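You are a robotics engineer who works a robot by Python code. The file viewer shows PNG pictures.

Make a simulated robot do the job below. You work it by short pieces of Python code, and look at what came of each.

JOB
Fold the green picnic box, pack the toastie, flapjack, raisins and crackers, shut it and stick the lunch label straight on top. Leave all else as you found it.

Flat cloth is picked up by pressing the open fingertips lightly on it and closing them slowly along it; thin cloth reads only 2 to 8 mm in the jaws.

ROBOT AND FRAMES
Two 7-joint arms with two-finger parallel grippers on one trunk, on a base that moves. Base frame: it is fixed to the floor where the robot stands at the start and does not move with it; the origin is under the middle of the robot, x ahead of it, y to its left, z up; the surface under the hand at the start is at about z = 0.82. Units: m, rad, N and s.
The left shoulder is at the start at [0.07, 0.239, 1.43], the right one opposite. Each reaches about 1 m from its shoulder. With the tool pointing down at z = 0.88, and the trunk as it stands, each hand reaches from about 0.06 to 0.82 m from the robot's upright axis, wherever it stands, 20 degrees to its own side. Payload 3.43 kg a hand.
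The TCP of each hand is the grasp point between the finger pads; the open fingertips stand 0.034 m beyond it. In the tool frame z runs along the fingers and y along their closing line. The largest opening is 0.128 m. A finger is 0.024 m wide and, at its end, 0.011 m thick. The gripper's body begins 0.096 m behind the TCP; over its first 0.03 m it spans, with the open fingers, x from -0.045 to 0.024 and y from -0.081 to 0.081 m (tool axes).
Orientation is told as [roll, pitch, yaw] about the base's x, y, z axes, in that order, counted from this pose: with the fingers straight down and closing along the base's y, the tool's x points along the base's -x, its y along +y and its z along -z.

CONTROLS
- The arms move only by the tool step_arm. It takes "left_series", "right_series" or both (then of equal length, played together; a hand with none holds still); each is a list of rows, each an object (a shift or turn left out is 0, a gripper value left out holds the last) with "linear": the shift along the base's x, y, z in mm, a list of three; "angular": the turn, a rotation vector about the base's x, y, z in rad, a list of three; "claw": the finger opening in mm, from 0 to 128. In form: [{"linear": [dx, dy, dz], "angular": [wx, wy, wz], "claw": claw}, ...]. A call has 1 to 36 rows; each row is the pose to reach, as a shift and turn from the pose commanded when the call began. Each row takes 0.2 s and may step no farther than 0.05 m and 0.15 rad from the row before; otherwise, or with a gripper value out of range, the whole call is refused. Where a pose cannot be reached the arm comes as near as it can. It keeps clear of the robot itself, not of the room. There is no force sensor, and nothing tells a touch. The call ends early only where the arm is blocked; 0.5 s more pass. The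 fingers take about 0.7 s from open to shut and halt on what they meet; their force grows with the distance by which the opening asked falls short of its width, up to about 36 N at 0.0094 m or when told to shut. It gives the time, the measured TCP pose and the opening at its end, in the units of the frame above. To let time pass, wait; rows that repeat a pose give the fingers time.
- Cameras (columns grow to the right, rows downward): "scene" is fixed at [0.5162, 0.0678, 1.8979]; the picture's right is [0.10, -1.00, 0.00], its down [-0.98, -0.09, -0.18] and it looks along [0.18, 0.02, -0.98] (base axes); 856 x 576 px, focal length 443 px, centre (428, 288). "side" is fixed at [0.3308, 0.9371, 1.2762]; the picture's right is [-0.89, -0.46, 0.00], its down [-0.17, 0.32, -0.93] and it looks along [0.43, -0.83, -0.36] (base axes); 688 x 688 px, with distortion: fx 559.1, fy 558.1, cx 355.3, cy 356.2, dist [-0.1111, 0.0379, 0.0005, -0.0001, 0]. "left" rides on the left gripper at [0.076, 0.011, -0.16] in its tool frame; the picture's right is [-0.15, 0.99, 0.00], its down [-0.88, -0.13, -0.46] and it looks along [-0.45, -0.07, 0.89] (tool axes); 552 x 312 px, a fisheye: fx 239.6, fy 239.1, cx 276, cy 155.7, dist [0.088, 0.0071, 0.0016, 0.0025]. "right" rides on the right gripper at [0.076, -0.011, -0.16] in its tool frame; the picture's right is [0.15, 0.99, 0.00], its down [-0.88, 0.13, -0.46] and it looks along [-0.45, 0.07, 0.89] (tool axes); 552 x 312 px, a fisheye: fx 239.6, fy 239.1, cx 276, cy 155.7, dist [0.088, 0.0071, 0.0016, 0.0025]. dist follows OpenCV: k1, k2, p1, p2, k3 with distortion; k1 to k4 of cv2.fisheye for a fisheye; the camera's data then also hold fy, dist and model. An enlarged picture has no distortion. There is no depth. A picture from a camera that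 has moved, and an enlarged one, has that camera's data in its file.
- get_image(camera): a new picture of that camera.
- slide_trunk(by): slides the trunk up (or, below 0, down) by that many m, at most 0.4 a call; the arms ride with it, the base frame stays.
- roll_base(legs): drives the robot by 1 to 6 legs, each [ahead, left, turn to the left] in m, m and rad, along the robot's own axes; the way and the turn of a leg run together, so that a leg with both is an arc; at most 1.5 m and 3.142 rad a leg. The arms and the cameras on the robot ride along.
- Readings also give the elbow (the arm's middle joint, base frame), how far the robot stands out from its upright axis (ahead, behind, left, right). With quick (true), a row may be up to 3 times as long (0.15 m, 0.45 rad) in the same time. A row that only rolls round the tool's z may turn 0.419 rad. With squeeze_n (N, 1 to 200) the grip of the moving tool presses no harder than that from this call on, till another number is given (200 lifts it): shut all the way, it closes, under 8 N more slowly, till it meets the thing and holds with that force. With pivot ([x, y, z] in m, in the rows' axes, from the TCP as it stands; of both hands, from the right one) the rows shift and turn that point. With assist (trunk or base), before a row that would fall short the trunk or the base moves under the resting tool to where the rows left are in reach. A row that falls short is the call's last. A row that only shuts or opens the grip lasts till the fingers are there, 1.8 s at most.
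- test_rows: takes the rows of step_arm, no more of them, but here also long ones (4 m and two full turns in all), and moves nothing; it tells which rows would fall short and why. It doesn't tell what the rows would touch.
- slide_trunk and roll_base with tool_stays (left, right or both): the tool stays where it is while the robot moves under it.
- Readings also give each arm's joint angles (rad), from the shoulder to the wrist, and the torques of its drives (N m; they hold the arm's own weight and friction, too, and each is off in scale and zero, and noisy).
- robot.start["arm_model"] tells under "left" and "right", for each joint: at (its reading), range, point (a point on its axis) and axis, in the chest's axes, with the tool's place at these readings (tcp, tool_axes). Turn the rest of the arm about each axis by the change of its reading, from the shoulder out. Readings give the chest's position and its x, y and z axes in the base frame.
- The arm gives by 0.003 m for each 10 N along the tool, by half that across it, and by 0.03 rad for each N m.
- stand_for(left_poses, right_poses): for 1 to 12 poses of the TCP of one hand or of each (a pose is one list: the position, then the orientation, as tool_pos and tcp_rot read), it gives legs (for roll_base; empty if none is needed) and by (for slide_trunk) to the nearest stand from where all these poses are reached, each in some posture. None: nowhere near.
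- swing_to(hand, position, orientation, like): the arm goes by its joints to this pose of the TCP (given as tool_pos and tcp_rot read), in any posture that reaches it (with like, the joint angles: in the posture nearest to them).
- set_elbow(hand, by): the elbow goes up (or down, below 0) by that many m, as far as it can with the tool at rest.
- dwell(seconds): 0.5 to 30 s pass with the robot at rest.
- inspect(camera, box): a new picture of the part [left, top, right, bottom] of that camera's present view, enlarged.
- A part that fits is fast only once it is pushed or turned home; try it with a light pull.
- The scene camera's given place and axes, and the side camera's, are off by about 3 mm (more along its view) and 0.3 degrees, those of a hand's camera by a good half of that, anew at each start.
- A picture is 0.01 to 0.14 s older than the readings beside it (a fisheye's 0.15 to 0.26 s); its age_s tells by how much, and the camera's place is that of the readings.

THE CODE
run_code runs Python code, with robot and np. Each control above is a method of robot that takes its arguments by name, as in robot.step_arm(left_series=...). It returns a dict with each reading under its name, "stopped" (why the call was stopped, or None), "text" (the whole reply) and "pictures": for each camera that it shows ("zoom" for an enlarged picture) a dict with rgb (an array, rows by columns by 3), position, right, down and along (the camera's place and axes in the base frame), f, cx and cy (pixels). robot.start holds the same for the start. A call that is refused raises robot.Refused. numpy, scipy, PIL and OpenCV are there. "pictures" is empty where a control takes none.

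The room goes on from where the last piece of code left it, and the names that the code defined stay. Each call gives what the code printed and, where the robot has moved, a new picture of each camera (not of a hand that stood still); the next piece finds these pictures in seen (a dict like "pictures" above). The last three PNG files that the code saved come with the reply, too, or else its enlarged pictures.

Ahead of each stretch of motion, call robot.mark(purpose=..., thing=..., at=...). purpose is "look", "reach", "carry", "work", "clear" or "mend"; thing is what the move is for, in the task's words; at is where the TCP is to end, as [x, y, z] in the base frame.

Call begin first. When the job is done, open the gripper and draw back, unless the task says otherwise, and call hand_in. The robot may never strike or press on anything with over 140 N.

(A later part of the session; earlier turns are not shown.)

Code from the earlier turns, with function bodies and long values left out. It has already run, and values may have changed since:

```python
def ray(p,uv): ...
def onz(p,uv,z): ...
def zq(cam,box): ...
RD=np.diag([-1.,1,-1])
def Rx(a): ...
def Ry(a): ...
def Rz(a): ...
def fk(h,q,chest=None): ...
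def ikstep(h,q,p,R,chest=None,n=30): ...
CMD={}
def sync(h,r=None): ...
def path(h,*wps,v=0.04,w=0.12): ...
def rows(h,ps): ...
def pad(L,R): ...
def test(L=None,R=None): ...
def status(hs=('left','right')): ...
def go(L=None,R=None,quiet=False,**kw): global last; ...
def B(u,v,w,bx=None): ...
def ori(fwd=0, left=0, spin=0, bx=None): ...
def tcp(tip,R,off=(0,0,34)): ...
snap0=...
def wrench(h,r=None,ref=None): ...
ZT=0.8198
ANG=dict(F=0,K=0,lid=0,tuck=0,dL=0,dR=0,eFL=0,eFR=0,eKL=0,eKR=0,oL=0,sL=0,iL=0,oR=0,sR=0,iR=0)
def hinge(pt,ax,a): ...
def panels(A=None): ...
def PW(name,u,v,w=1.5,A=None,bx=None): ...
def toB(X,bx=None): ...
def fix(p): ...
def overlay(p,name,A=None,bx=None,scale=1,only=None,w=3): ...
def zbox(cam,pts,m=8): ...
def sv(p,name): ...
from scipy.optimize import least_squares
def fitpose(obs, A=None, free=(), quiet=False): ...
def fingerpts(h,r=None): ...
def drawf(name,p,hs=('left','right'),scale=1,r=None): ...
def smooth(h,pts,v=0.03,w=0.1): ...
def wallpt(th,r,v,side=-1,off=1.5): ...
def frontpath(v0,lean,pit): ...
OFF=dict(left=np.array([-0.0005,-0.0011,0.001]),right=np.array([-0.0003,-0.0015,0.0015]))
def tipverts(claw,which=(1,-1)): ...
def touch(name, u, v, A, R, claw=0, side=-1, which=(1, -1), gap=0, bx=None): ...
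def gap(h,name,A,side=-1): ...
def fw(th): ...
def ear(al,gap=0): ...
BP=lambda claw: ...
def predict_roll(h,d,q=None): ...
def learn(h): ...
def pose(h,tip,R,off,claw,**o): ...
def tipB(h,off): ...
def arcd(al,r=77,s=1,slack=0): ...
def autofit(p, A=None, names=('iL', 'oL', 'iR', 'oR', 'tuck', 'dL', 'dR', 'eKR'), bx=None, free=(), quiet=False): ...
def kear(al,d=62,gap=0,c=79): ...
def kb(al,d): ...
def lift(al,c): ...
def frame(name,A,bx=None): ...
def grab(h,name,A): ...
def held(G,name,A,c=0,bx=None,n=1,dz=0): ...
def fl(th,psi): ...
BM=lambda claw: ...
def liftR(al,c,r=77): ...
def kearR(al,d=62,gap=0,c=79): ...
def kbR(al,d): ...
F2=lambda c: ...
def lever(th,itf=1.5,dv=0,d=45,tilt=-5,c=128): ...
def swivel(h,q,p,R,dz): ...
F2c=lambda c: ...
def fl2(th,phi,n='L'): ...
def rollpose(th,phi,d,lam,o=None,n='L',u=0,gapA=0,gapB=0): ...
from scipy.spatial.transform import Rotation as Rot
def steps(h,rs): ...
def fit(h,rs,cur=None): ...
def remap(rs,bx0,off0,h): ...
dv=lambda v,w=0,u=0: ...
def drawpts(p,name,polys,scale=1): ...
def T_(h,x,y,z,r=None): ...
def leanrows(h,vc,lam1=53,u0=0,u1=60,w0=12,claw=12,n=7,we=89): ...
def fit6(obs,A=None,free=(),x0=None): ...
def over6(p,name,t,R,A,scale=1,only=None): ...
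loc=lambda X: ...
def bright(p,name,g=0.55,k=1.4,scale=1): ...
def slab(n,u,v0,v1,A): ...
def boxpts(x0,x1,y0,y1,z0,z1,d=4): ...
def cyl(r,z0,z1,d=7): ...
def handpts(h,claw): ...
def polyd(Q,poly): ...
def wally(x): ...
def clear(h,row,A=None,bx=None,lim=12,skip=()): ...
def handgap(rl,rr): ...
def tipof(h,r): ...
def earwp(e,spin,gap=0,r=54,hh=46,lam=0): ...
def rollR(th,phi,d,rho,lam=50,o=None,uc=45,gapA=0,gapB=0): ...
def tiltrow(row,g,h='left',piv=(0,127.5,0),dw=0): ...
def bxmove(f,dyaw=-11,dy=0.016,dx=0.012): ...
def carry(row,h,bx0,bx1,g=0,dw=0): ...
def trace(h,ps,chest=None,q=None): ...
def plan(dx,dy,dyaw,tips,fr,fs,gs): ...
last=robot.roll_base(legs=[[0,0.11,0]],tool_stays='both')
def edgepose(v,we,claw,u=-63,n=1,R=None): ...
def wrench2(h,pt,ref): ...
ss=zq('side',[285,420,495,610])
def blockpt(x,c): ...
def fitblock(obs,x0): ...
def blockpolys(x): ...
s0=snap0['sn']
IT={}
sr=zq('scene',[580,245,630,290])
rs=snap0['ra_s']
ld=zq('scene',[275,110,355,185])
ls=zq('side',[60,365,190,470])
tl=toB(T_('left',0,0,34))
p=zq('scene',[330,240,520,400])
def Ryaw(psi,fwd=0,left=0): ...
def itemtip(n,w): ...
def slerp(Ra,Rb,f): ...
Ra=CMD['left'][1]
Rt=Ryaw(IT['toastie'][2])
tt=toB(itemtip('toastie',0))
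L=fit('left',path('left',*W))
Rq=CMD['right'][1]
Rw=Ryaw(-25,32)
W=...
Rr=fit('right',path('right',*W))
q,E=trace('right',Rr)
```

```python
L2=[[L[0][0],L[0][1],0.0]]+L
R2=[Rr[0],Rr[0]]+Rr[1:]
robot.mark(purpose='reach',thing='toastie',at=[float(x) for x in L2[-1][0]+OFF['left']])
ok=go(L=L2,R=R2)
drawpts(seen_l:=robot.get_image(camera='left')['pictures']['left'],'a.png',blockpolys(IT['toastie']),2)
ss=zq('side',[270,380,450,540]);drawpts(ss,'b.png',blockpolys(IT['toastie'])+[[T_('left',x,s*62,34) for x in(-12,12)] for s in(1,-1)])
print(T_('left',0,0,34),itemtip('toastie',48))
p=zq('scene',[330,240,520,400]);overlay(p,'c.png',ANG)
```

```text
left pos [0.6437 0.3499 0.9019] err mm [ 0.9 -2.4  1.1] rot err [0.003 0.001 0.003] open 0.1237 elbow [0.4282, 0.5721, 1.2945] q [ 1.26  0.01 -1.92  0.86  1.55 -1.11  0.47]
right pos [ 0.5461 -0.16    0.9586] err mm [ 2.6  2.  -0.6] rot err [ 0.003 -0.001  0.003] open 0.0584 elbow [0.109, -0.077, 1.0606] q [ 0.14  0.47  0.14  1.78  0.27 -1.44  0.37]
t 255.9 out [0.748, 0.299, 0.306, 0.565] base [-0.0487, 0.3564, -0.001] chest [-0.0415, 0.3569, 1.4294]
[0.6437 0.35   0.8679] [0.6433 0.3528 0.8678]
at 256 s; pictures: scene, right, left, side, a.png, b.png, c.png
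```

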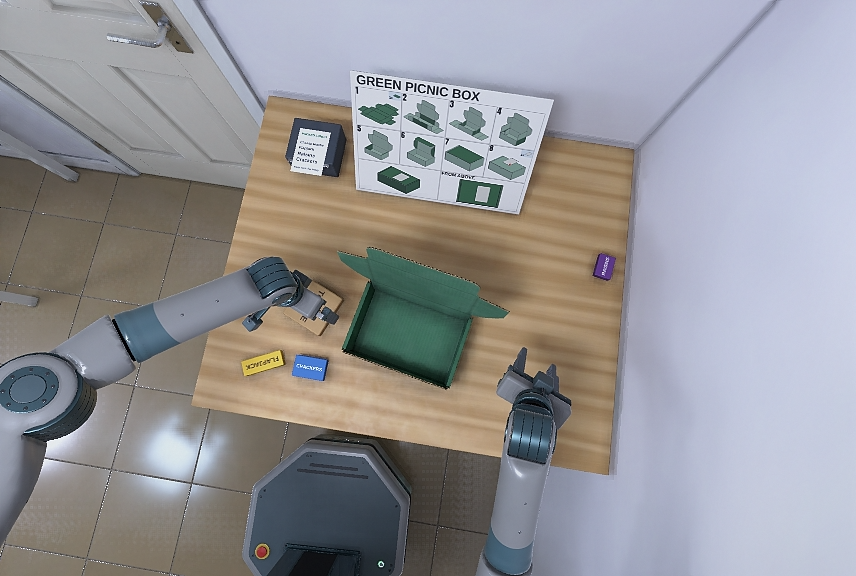

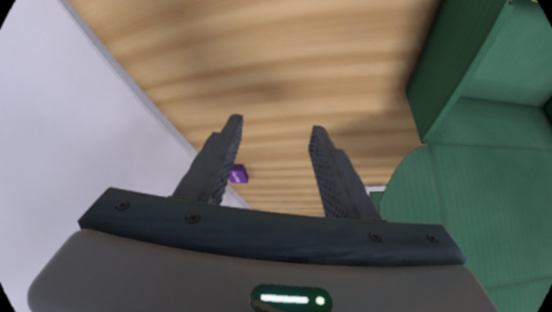

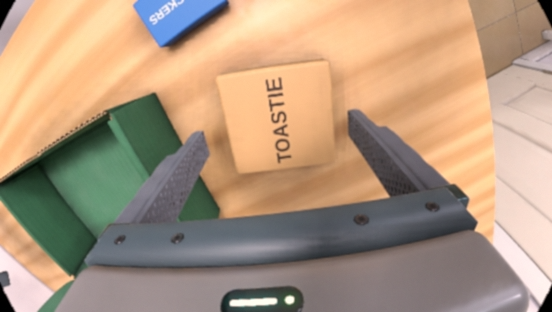

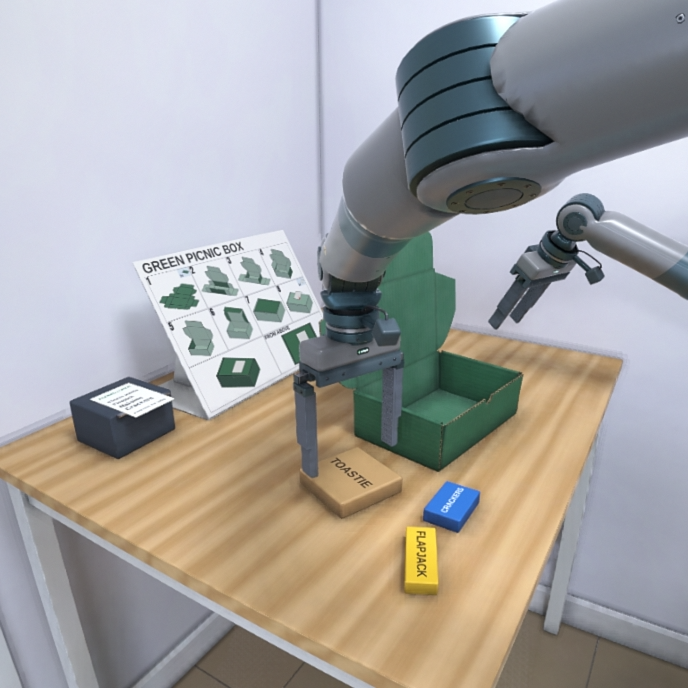

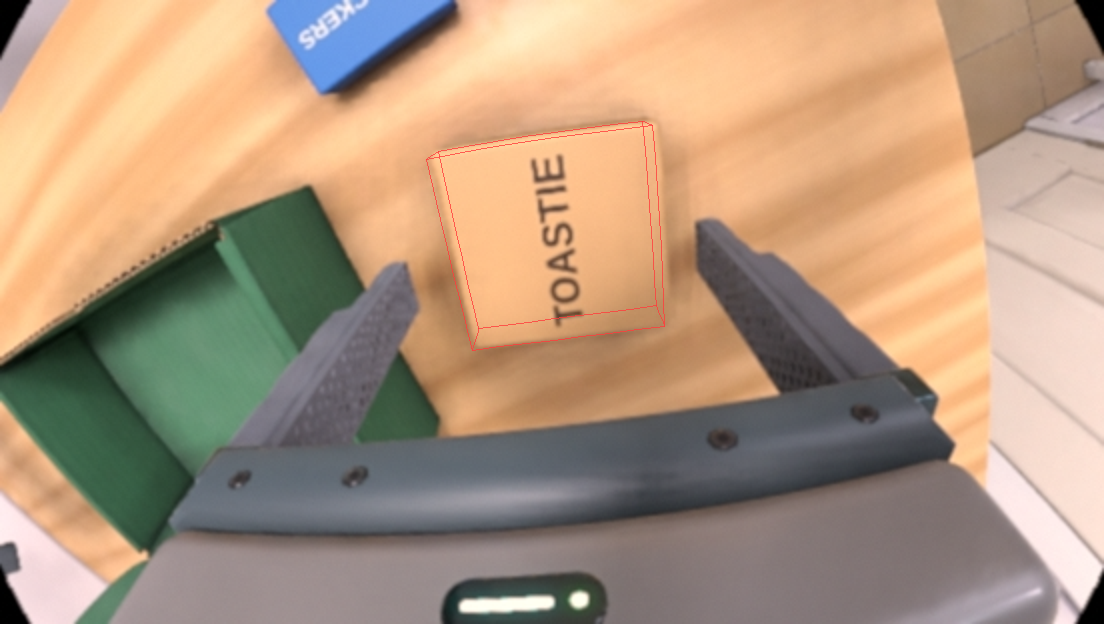

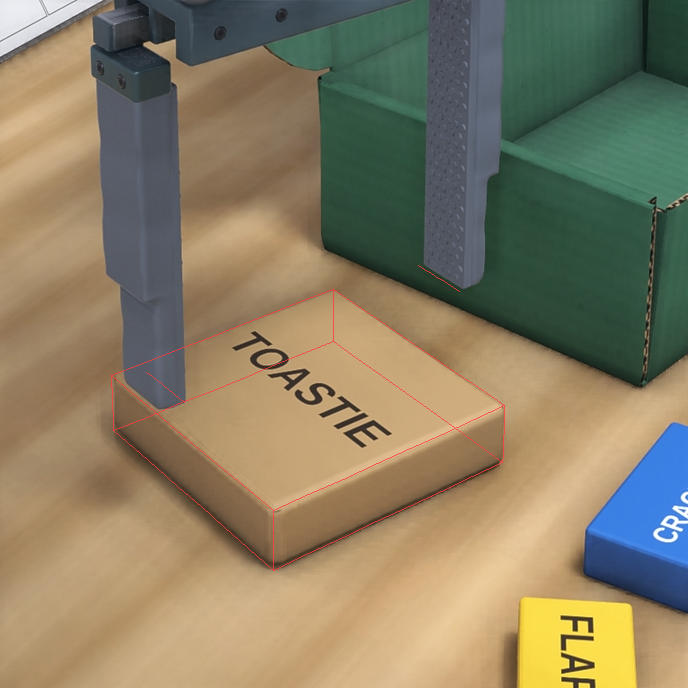

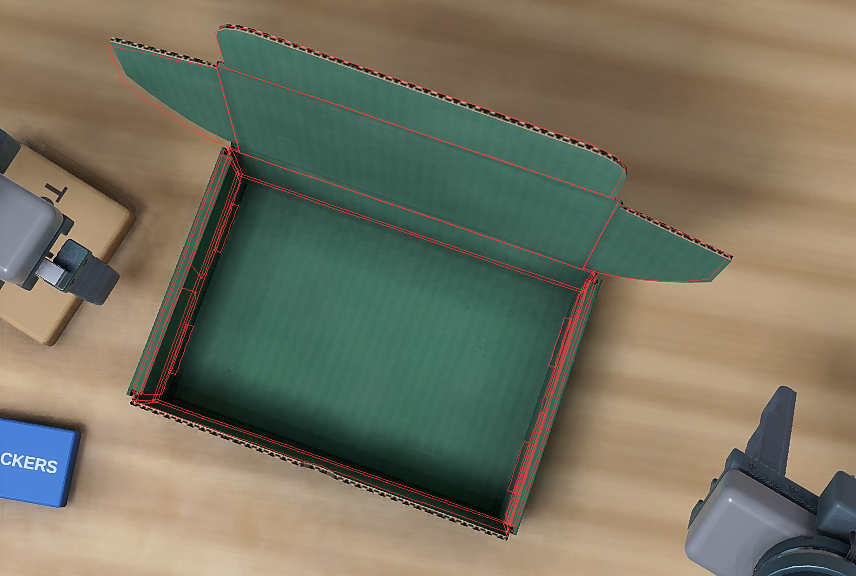

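```python
learn('left')
L=path('left',pose('left',itemtip('toastie',20),Rt,(0,0,34),122,n=1),pose('left',itemtip('toastie',4),Rt,(0,0,34),120,n=1))
robot.mark(purpose='reach',thing='toastie',at=[float(x) for x in L[-1][0]+OFF['left']])
go(L=L)
go(L=[[L[-1][0],L[-1][1],96.]],squeeze_n=14)
print(T_('left',0,0,34),itemtip('toastie',4))
```

```text
left pos [0.6429 0.3529 0.8587] err mm [ 0.6 -2.4  2. ] rot err [0.    0.005 0.002] open 0.1196 elbow [0.4144, 0.5477, 1.2625] q [ 1.2  -0.04 -1.95  0.7   1.58 -1.06  0.38]
t 256.9 out [0.75, 0.299, 0.302, 0.566] base [-0.0487, 0.3564, -0.001] chest [-0.041, 0.3564, 1.4297]
left pos [0.643  0.3528 0.8587] err mm [ 0.7 -2.5  2. ] rot err [0.005 0.002 0.   ] open 0.1046 elbow [0.4144, 0.5477, 1.2625] q [ 1.2  -0.05 -1.95  0.7   1.58 -1.06  0.38]
t 258.4 out [0.75, 0.299, 0.301, 0.566] base [-0.0487, 0.3564, -0.001] chest [-0.0409, 0.3565, 1.4297]
[0.6429 0.353  0.8247] [0.6433 0.3528 0.8238]
at 258 s; pictures: scene, left, side
```

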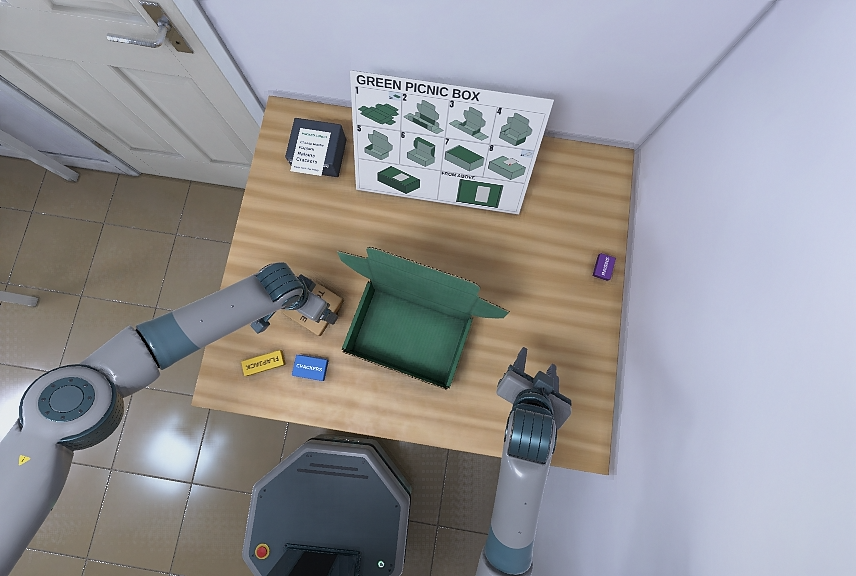

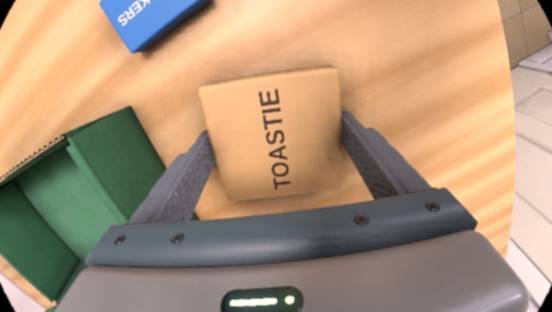

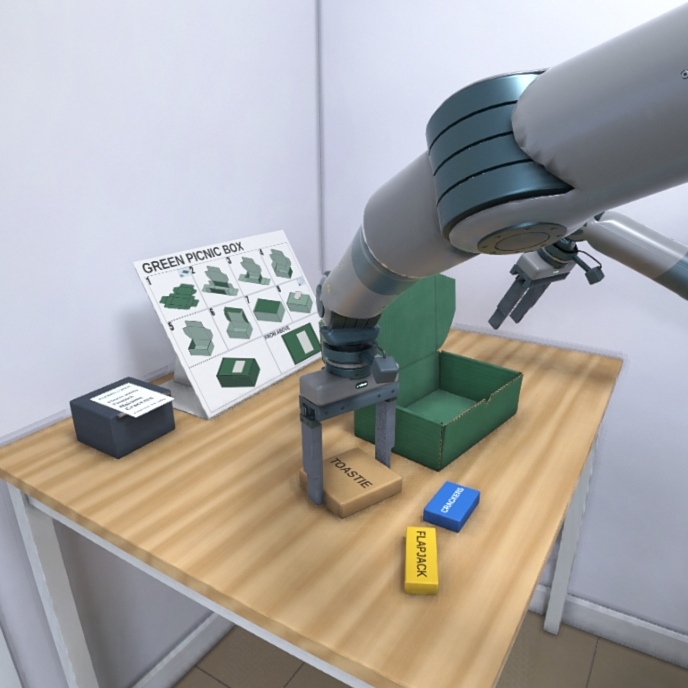

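```python
d=np.array([0.165,-0.057,0])
ql,ch=predict_roll('left',d)
for f in np.linspace(0,1,9):
    print(clear('right',[CMD['right'][0]+d*f,CMD['right'][1],58],lim=45),end=' ')
print()
def reach(h,tip,R,q,ch,n=12):
    p1=tcp(tip,R);t,T,_,_=fk(h,q,ch)
    for f in np.linspace(0,1,n+1)[1:]:
        q,e=ikstep(h,q,t+(p1-t)*f,slerp(T,R,f),ch)
    E=fk(h,q,ch)[2][3];print(h,'err %.4f'%e,np.round(q,2),np.round(E,3),'wall %.3f'%(E[1]-wally(E[0])));return q
q=reach('left',B(22,38,7),ori(),ql,ch)
q=reach('left',itemtip('flapjack',4),Ryaw(22),q,ch)
q=reach('left',B(-51,40,7),ori(),q,ch)
q=reach('left',itemtip('crackers',4),Ryaw(-94),q,ch)
q=reach('left',B(-33,-60,7),ori(0,0,-90),q,ch)
q=reach('left',B(102,137,193),ori(-7,0,-90),q,ch)
q=reach('left',B(-20,115,135),ori(52),q,ch)
q=reach('left',[0.975,0.41,0.885],Ryaw(-4,78)@Rz(90),q,ch,30)
qr=np.array(last['right_joint angles'])
q=reach('right',itemtip('raisins',8),Ryaw(-25,32),qr,ch)
q=reach('right',B(42,-62,11),ori(32,0,-12),q,ch)
q=reach('right',B(102,-137,193),ori(-7,0,90),q,ch)
q=reach('right',B(-20,-115,135),ori(52),q,ch)
```

```text
left [ 0.165 -0.057  0.   ] [ 1.28  0.26 -2.12  1.56  1.24 -0.96  1.04] elbow [0.5873 0.6213 1.2943] err 0.0000
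{} {} {} {} {} {'rail/dR': 40.3} {'rail/dR': 35.8, 'body/dR': 37.8} {'rail/dR': 36.4, 'body/dR': 34.7} {'rail/dR': 44.6, 'body/dR': 42.5} 
left err 0.0000 [ 1.19 -0.16 -2.02  1.19  1.33 -1.09  1.26] [0.571 0.441 1.26 ] wall 0.839
left err 0.0000 [ 1.17  0.56 -2.15  2.03  0.84 -1.09  2.15] [0.53  0.742 1.268] wall 1.139
left err 0.0000 [ 1.2  -0.11 -2.08  1.45  1.22 -1.09  1.51] [0.577 0.463 1.262] wall 0.862
left err 0.0000 [ 1.4   0.09 -2.46  1.92  0.96 -0.84  0.51] [0.607 0.555 1.333] wall 0.956
left err 0.0000 [ 1.23 -0.39 -2.19  1.14  1.45 -1.   -0.13] [0.546 0.351 1.281] wall 0.748
left err 0.0000 [ 1.54 -0.01 -1.97  1.2   1.8  -1.26 -0.64] [0.616 0.5   1.404] wall 0.902
left err 0.0000 [ 0.97  0.19 -1.98  2.08 -0.08 -1.71  1.81] [0.533 0.588 1.178] wall 0.985
left err 0.0000 [ 1.13  0.06 -2.55  0.85 -0.27 -1.    1.14] [0.565 0.543 1.224] wall 0.941
right err 0.0000 [ 0.44  0.52  0.09  0.97  0.37 -0.95  0.1 ] [ 0.373 -0.156  1.107] wall 0.231
right err 0.0000 [-0.16  0.05 -0.11  2.   -0.16 -1.31  0.56] [0.152 0.043 1.002] wall 0.418
right err 0.0000 [ 0.67  0.72 -0.59  1.77  1.06 -2.   -0.69] [ 0.415 -0.209  1.183] wall 0.180
right err 0.0000 [-0.46  0.24 -0.18  2.41 -0.34 -1.12  0.58] [ 0.029 -0.038  1.042] wall 0.330
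at 258 s; pictures: none, as the robot has not moved
```

```python
robot.mark(purpose='carry',thing='toastie (base comes nearer so that the box is in reach)',at=[float(x) for x in last['left_tool_pos']])
last=robot.roll_base(legs=[[0.14,-0.058,0]],tool_stays='left')
print(last['stopped']);status()
for h in('left','right'): sync(h);OFF[h]=np.zeros(3)
Rv=ori()
W=[pose('left',B(-8,239,48),Rt,(0,0,34),96,n=1),pose('left',B(-7,230,92),slerp(Rt,Rv,.1),(0,0,34),96,n=1),pose('left',B(-3,190,110),slerp(Rt,Rv,.35),(0,0,34),96,n=1),pose('left',B(12,75,110),slerp(Rt,Rv,.95),(0,0,34),96,n=3),
   pose('left',B(17,41,96),Rv,(0,0,34),96,n=1),pose('left',B(19,38,52),Rv,(0,0,34),96,n=1)]
L=fit('left',path('left',*W))
for r_ in L: print(tipof('left',r_),clear('left',[r_[0],r_[1],104.6],lim=15),handgap(r_,CMD['right']))
test(L,None)
```

```text
None
left pos [0.637  0.3546 0.8584] err mm [-5.3 -0.7  1.7] rot err [0.004 0.    0.   ] open 0.1046 elbow [0.5602, 0.6174, 1.2919] q [ 1.28  0.26 -2.09  1.49  1.28 -0.98  0.97]
right pos [ 0.6819 -0.2181  0.958 ] err mm [138.4 -56.1  -1.2] rot err [ 0.003 -0.001  0.003] open 0.0584 elbow [0.2409, -0.139, 1.0601] q [ 0.14  0.47  0.14  1.78  0.27 -1.44  0.37]
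t 261.9 out [0.637, 0.299, 0.401, 0.565] base [0.0877, 0.3016, -0.006] chest [0.0943, 0.2985, 1.4308]
[ -8. 239.  48.] {} 393
[ -7. 230.  92.] {} 384
[ -3. 190. 110.] {} 344
[  2.  151.7 110. ] {} 305
[  7.  113.3 110. ] {} 267
[ 12.  75. 110.] {} 228
[17. 41. 96.] {} 194
[19. 38. 52.] {} 192
n rows 8 every row is in reach
left pred q [ 1.27 -0.14 -1.99  1.2   1.4  -1.12  1.22] err 0.0000 elbow end [0.5554 0.445  1.2935] y range 0.445 0.628
at 262 s; pictures: scene, right, left, side
```

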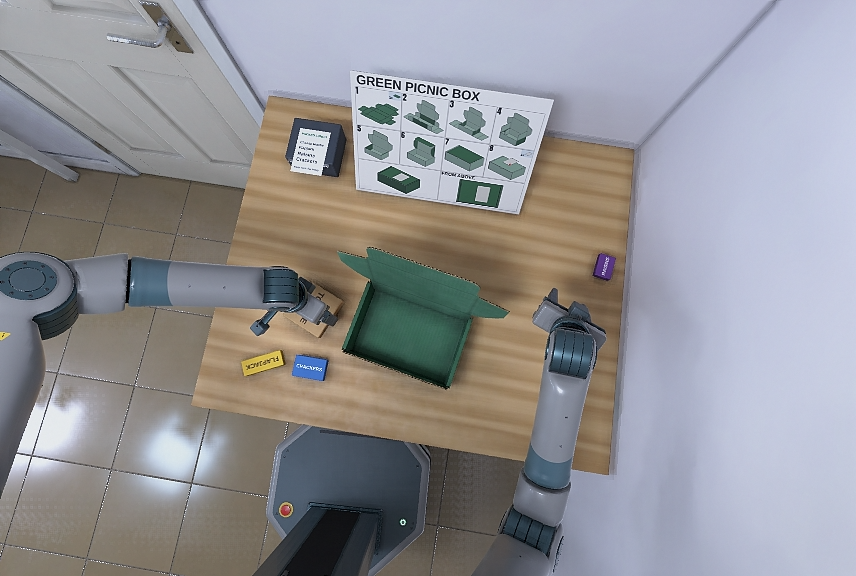

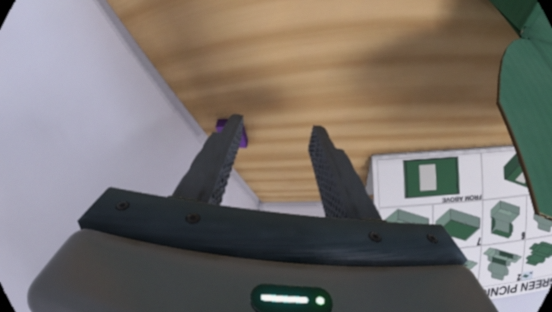

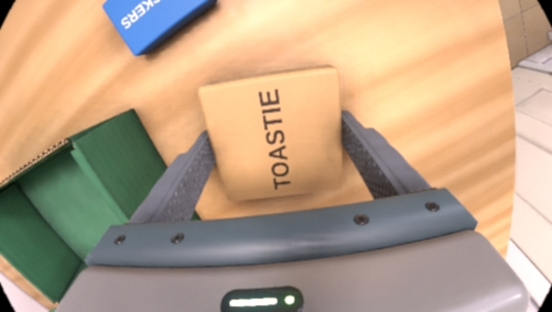

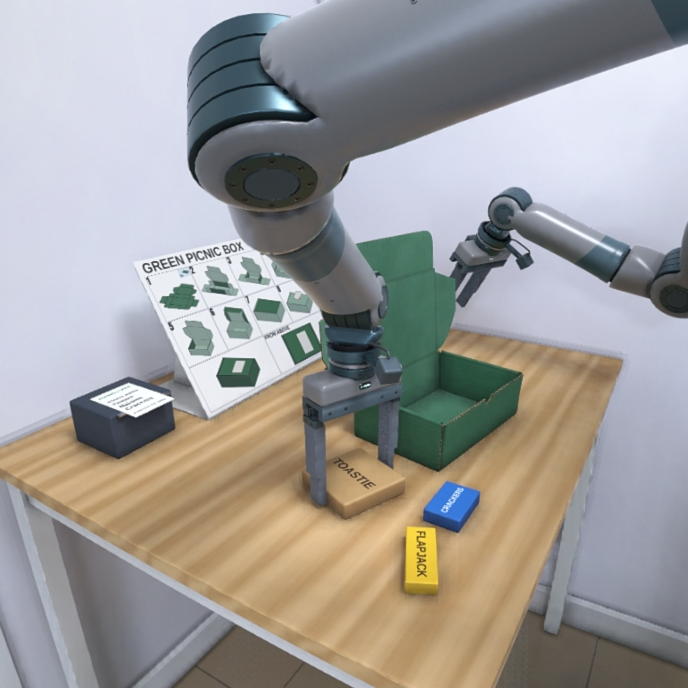

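```python
robot.mark(purpose='carry',thing='toastie',at=[float(x) for x in B(22,38,41.5)])
ok=go(L=L)
print(tipB('left',(0,0,34)))
pl=robot.get_image(camera='left')['pictures']['left'];overlay(pl,'a.png',ANG,scale=2,only=('base','F','K','iL','iR'))
p=zq('scene',[330,240,520,400]);overlay(p,'b.png',ANG,only=('base','F','K','oL','oR'))
pl=zq('left',[30,40,200,200]);bright(pl,'c.png',g=0.6,k=1.3,scale=2)
```

```text
left pos [0.624  0.1468 0.9051] err mm [ 0.9 -3.6 -0.7] rot err [-0.002 -0.005  0.002] open 0.1046 elbow [0.5569, 0.447, 1.295] q [ 1.27 -0.14 -1.99  1.22  1.4  -1.12  1.24]
t 264.8 out [0.637, 0.299, 0.305, 0.565] base [0.0876, 0.3017, -0.006] chest [0.0933, 0.2965, 1.4303]
[20.8536 34.7122 51.3004]
at 265 s; pictures: scene, left, side, a.png, b.png, c.png
```

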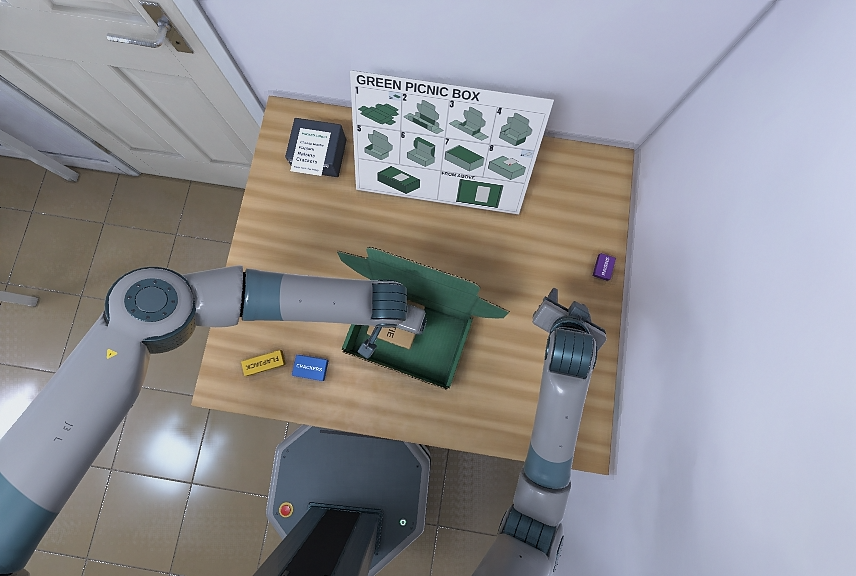

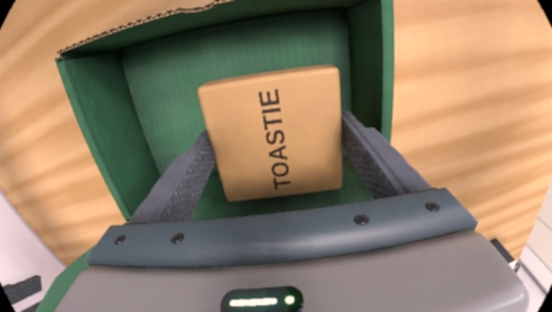

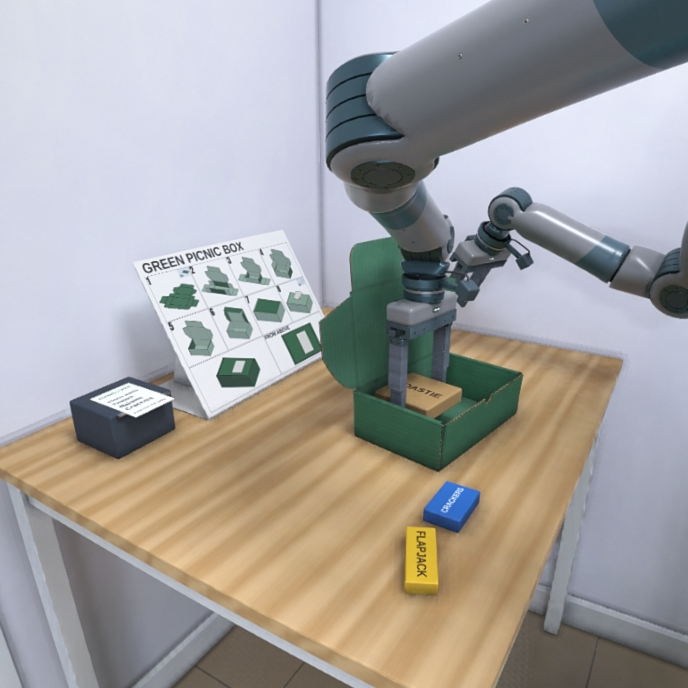

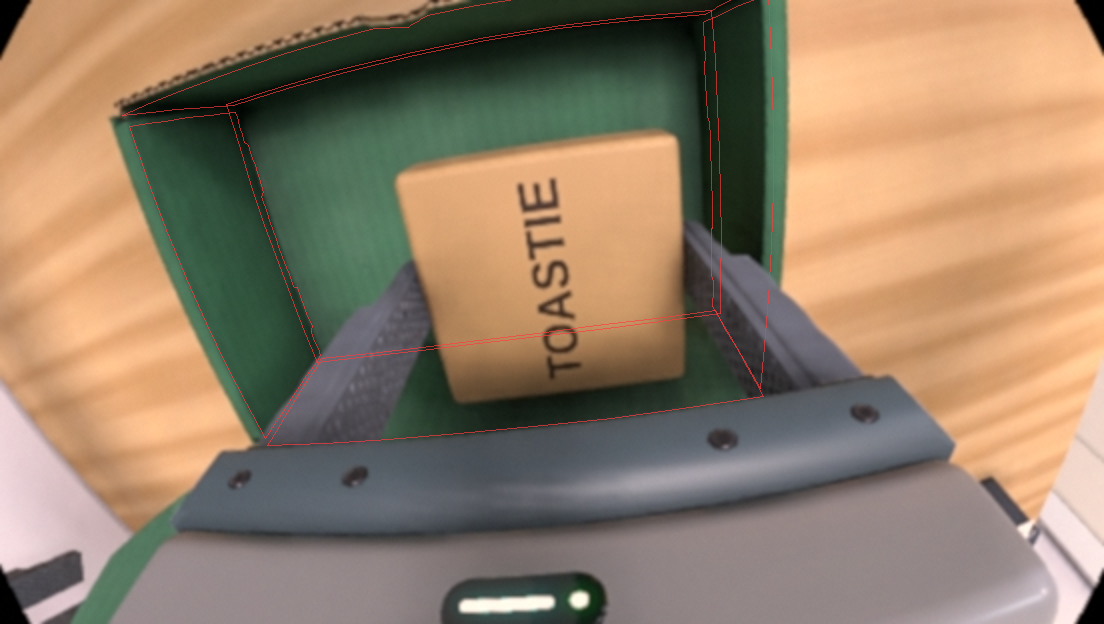

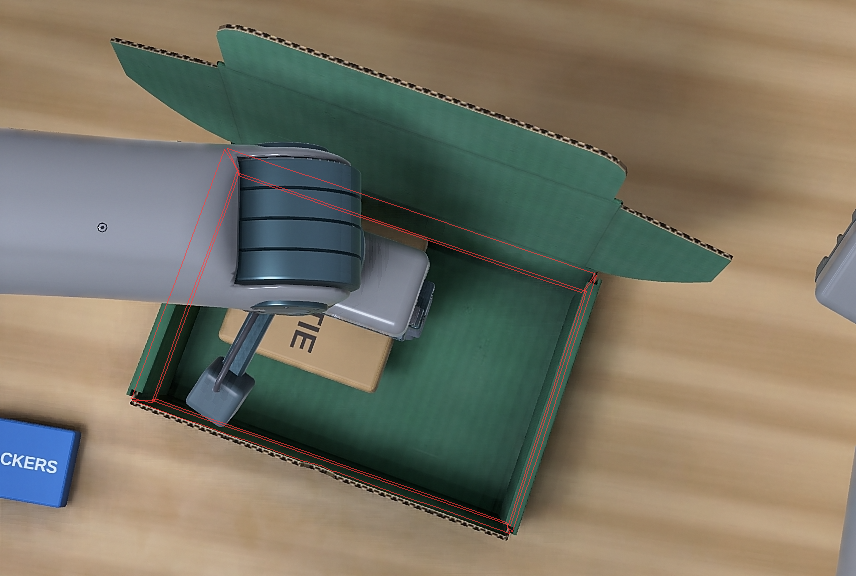

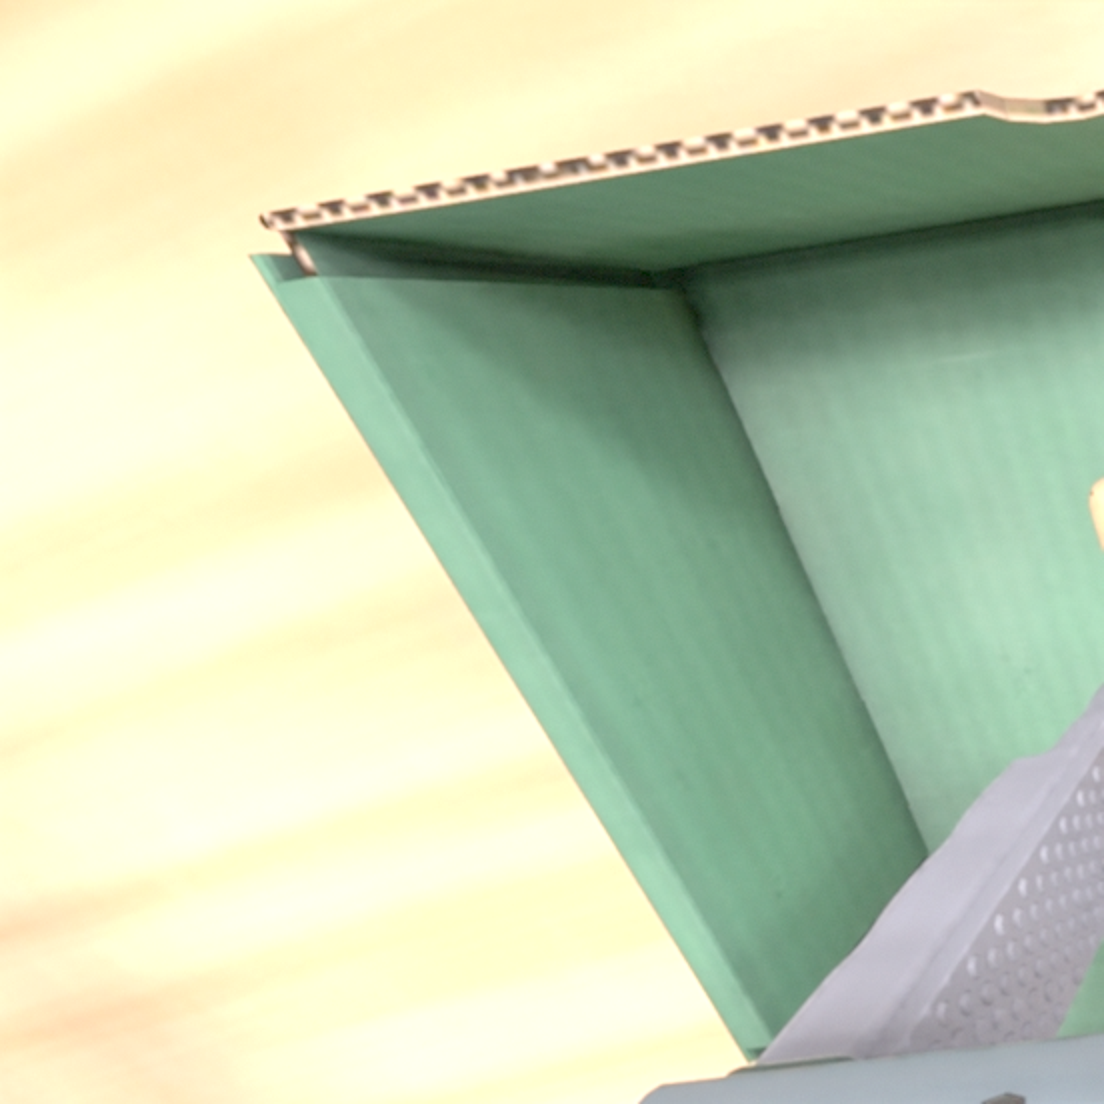

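```python
learn('left');OFF['left'][2]=0.0
L=path('left',pose('left',B(21.5,37,22),Rv,(0,0,34),96,n=1),pose('left',B(22,37,7),Rv,(0,0,34),96,n=1))
robot.mark(purpose='carry',thing='toastie',at=[float(x) for x in L[-1][0]+OFF['left']])
go(L=L);print(tipB('left',(0,0,34)))
robot.mark(purpose='clear',thing='toastie',at=[float(x) for x in L[-1][0]+OFF['left']])
go(L=[[L[-1][0],L[-1][1],112.]],squeeze_n=200)
Rf=Ryaw(IT['flapjack'][2]);ft=toB(itemtip('flapjack',0));print(ft)
W=[pose('left',B(21,37,54),Rv,(0,0,34),112,n=1),pose('left',B(14,42,100),Rv,(0,0,34),112,n=1),pose('left',B(-10,80,112),slerp(Rv,Rf,.1),(0,0,34),110,n=1),pose('left',B(ft[0]+22,ft[1]-32,90),slerp(Rv,Rf,.9),(0,0,34),108,n=6),pose('left',itemtip('flapjack',62),Rf,(0,0,34),108,n=1),pose('left',itemtip('flapjack',36),Rf,(0,0,34),108,n=1)]
L=fit('left',path('left',*W))
for r_ in L: print(tipof('left',r_),clear('left',r_,lim=10))
robot.mark(purpose='reach',thing='flapjack',at=[float(x) for x in tcp(itemtip('flapjack',4),Rf)])
go(L=L)
drawpts(robot.get_image(camera='left')['pictures']['left'],'a.png',blockpolys(IT['flapjack']),2)
print(T_('left',0,0,34),itemtip('flapjack',36))
p=zq('scene',[330,240,520,400]);overlay(p,'b.png',ANG,only=('base','F','K','oL','oR'))
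```

```text
left pos [0.6267 0.1499 0.8615] err mm [ 1.8 -2.3  0.7] rot err [-0.002 -0.004  0.002] open 0.1046 elbow [0.544, 0.4351, 1.2624] q [ 1.19 -0.17 -2.    1.1   1.36 -1.09  1.18]
t 265.5 out [0.637, 0.299, 0.305, 0.566] base [0.0876, 0.3017, -0.006] chest [0.0934, 0.2962, 1.4303]
[22.7244 38.3551  7.7003]
left pos [0.6281 0.1485 0.862 ] err mm [ 3.2 -3.7  1.2] rot err [ 0.    -0.004  0.002] open 0.1119 elbow [0.5405, 0.4363, 1.2634] q [ 1.19 -0.17 -2.    1.09  1.37 -1.09  1.17]
t 266.2 out [0.637, 0.299, 0.306, 0.565] base [0.0876, 0.3017, -0.006] chest [0.0931, 0.2963, 1.4303]
[-173.6171  304.2815    0.    ]
[21. 37. 54.] {}
[ 14.  42. 100.] {}
[-10.  80. 112.] {}
[-33.6 112.  108.3] {}
[-57.2 144.1 104.7] {}
[-80.8 176.1 101. ] {}
[-104.4  208.2   97.3] {}
[-128.   240.2   93.7] {}
[-151.6  272.3   90. ] {}
[-173.6  304.3   62. ] {}
[-173.6  304.3   36. ] {}
left pos [0.4986 0.4558 0.8878] err mm [ 1.8 -1.9 -2. ] rot err [-0.002 -0.001  0.006] open 0.1086 elbow [0.5109, 0.7506, 1.2966] q [ 1.25  0.58 -2.13  2.05  0.92 -1.1   2.11]
t 269.0 out [0.638, 0.299, 0.531, 0.565] base [0.0876, 0.3017, -0.006] chest [0.0936, 0.2985, 1.4289]
[0.4986 0.4557 0.8538] [0.4977 0.4541 0.8558]
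at 269 s; pictures: scene, left, side, a.png, b.png
```

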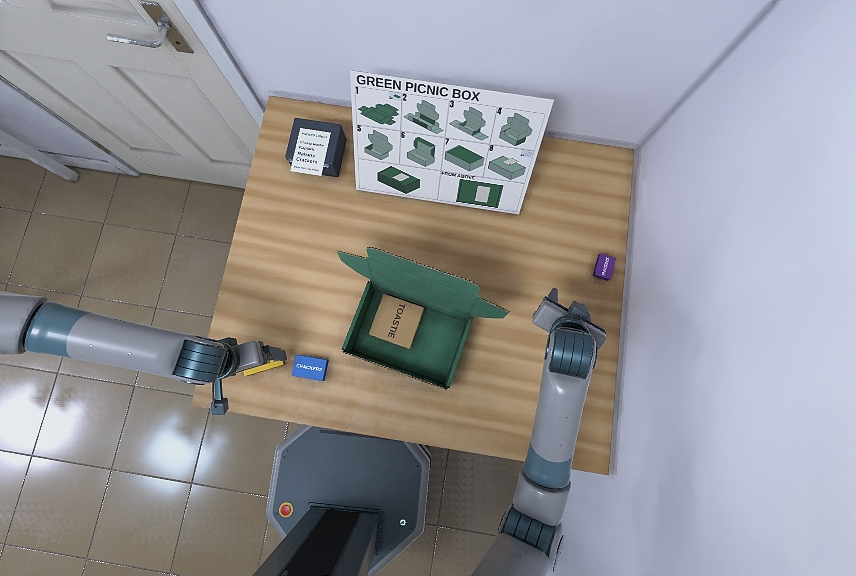

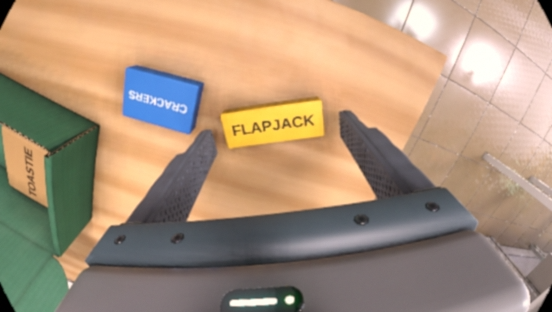

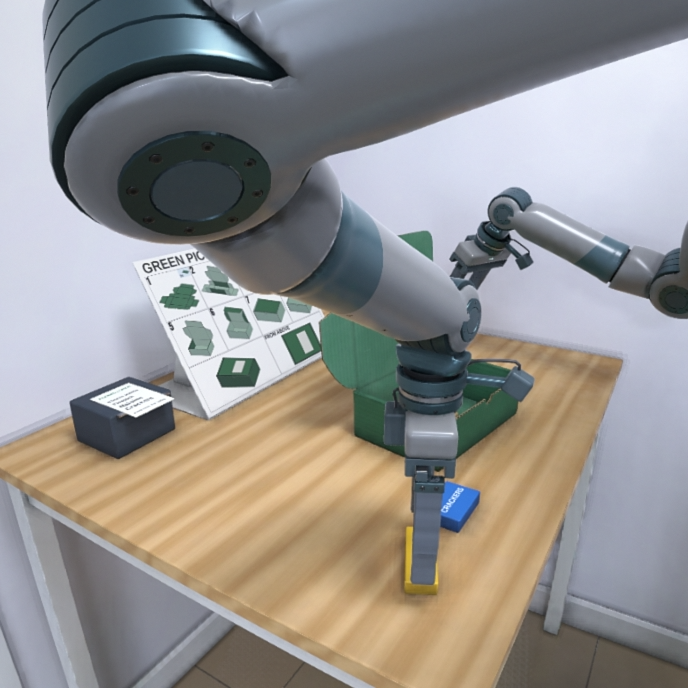

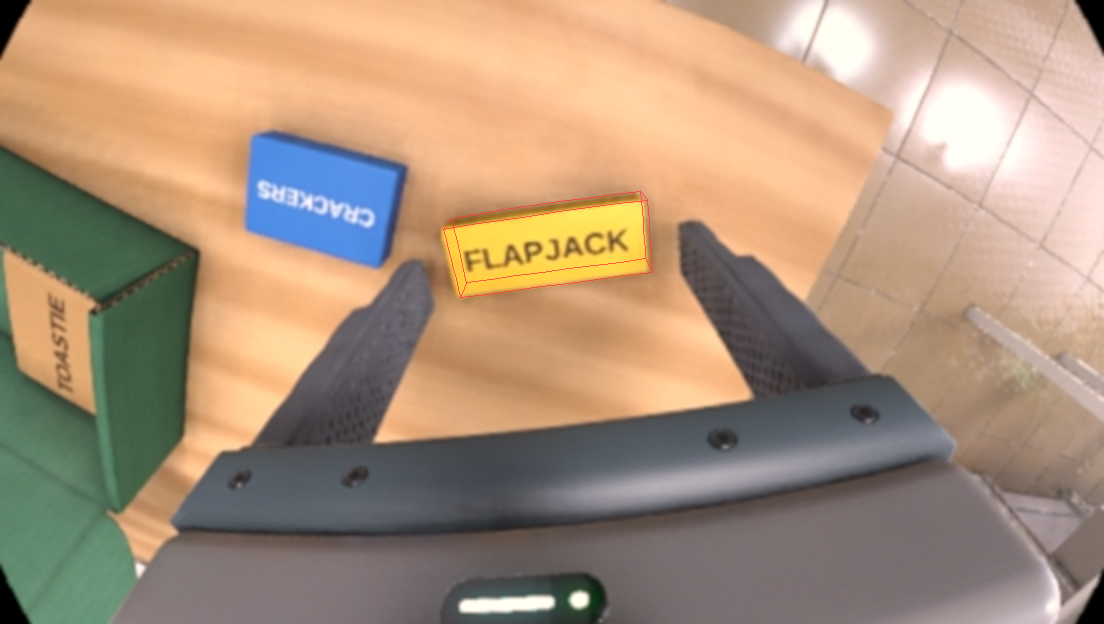

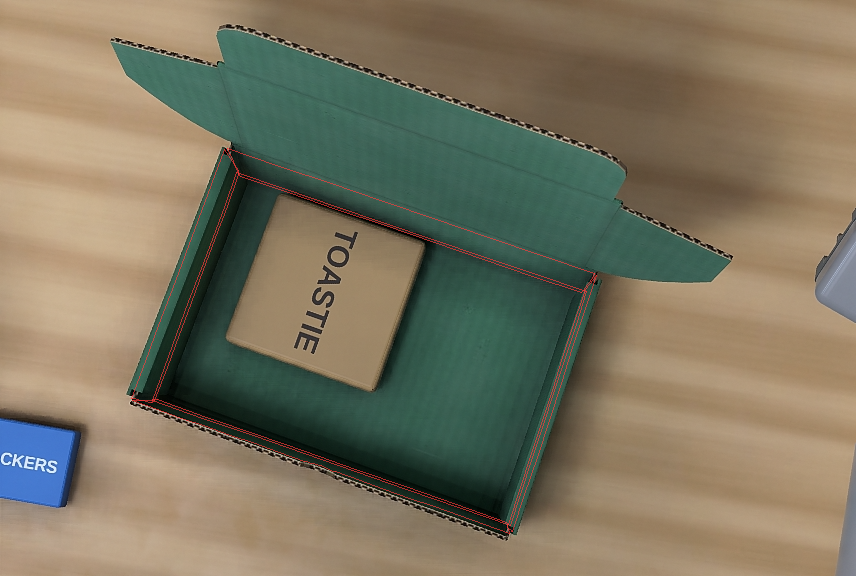

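```python
print([np.round(toB(onz(fix(p),px,ZT+0.027)).ravel(),1) for px in((226,340),(374,391),(426,240),(279,193))])
learn('left')
L=path('left',pose('left',itemtip('flapjack',4),Rf,(0,0,34),107,n=1))
robot.mark(purpose='reach',thing='flapjack',at=[float(x) for x in L[-1][0]+OFF['left']])
go(L=L);wz=toB(T_('left',0,0,34))[2]
go(L=[[L[-1][0],L[-1][1],87.]],squeeze_n=14);print(wz,T_('left',0,0,34),itemtip('flapjack',4))
assert last['left_opening']>0.090
OFF['left']=np.array([0.0015,-0.0028,-0.0005])
W=[pose('left',B(ft[0]+3,ft[1]-3,48),Rf,(0,0,34),87,n=1),pose('left',B(ft[0]+15,ft[1]-28,86),slerp(Rf,Rv,.12),(0,0,34),87,n=1),pose('left',B(ft[0]+34,ft[1]-68,104),slerp(Rf,Rv,.28),(0,0,34),87,n=1),pose('left',B(-58,70,108),slerp(Rf,Rv,.96),(0,0,34),87,n=4),pose('left',B(-50,41,92),Rv,(0,0,34),87,n=1),pose('left',B(-50,38,48),Rv,(0,0,34),87,n=1)]
L=fit('left',path('left',*W))
for r_ in L: print(tipof('left',r_),clear('left',[r_[0],r_[1],94],lim=12))
robot.mark(purpose='carry',thing='flapjack',at=[float(x) for x in B(-51,38,41)])
go(L=L);print(tipB('left',(0,0,34)))
pl=robot.get_image(camera='left')['pictures']['left'];overlay(pl,'a.png',ANG,scale=2,only=('base','F','K','iL','iR'))
```

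```text
[array([-28.6,  89.7,  27. ]), array([-28.4, -13.3,  27. ]), array([ 76.7, -12.9,  27. ]), array([74.8, 90.3, 27. ])]
left pos [0.496  0.455  0.8579] err mm [ 0.  -1.  -1.9] rot err [-0.001 -0.002  0.003] open 0.1069 elbow [0.5064, 0.7423, 1.278] q [ 1.2   0.56 -2.13  1.99  0.89 -1.07  2.09]
t 269.8 out [0.637, 0.299, 0.525, 0.565] base [0.0876, 0.3017, -0.006] chest [0.0936, 0.2989, 1.4294]
left pos [0.4959 0.4551 0.8579] err mm [-0.1 -0.9 -1.9] rot err [0.    0.002 0.005] open 0.0943 elbow [0.5056, 0.7423, 1.2773] q [ 1.2   0.56 -2.13  1.99  0.89 -1.07  2.09]
t 270.8 out [0.637, 0.299, 0.525, 0.565] base [0.0876, 0.3017, -0.006] chest [0.0937, 0.299, 1.4295]
4.1000849999419655 [0.4958 0.4551 0.8239] [0.4977 0.4541 0.8238]
[-170.6  301.3   48. ] {}
[-158.6  276.3   86. ] {}
[-139.6  236.3  104. ] {}
[-119.2  194.7  105. ] {}
[-98.8 153.1 106. ] {}
[-78.4 111.6 107. ] {}
[-58.  70. 108.] {}
[-50.  41.  92.] {}
[-50.  38.  48.] {}
left pos [0.5564 0.1654 0.9015] err mm [ 1.9 -3.8 -0.8] rot err [ 0.001 -0.002  0.002] open 0.0945 elbow [0.5636, 0.465, 1.2926] q [ 1.28 -0.1  -2.04  1.47  1.29 -1.12  1.48]
t 273.2 out [0.637, 0.299, 0.302, 0.565] base [0.0876, 0.3017, -0.006] chest [0.0944, 0.2972, 1.4302]
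[-49.3208  37.1461  47.7001]
at 273 s; pictures: scene, left, side, a.png
```

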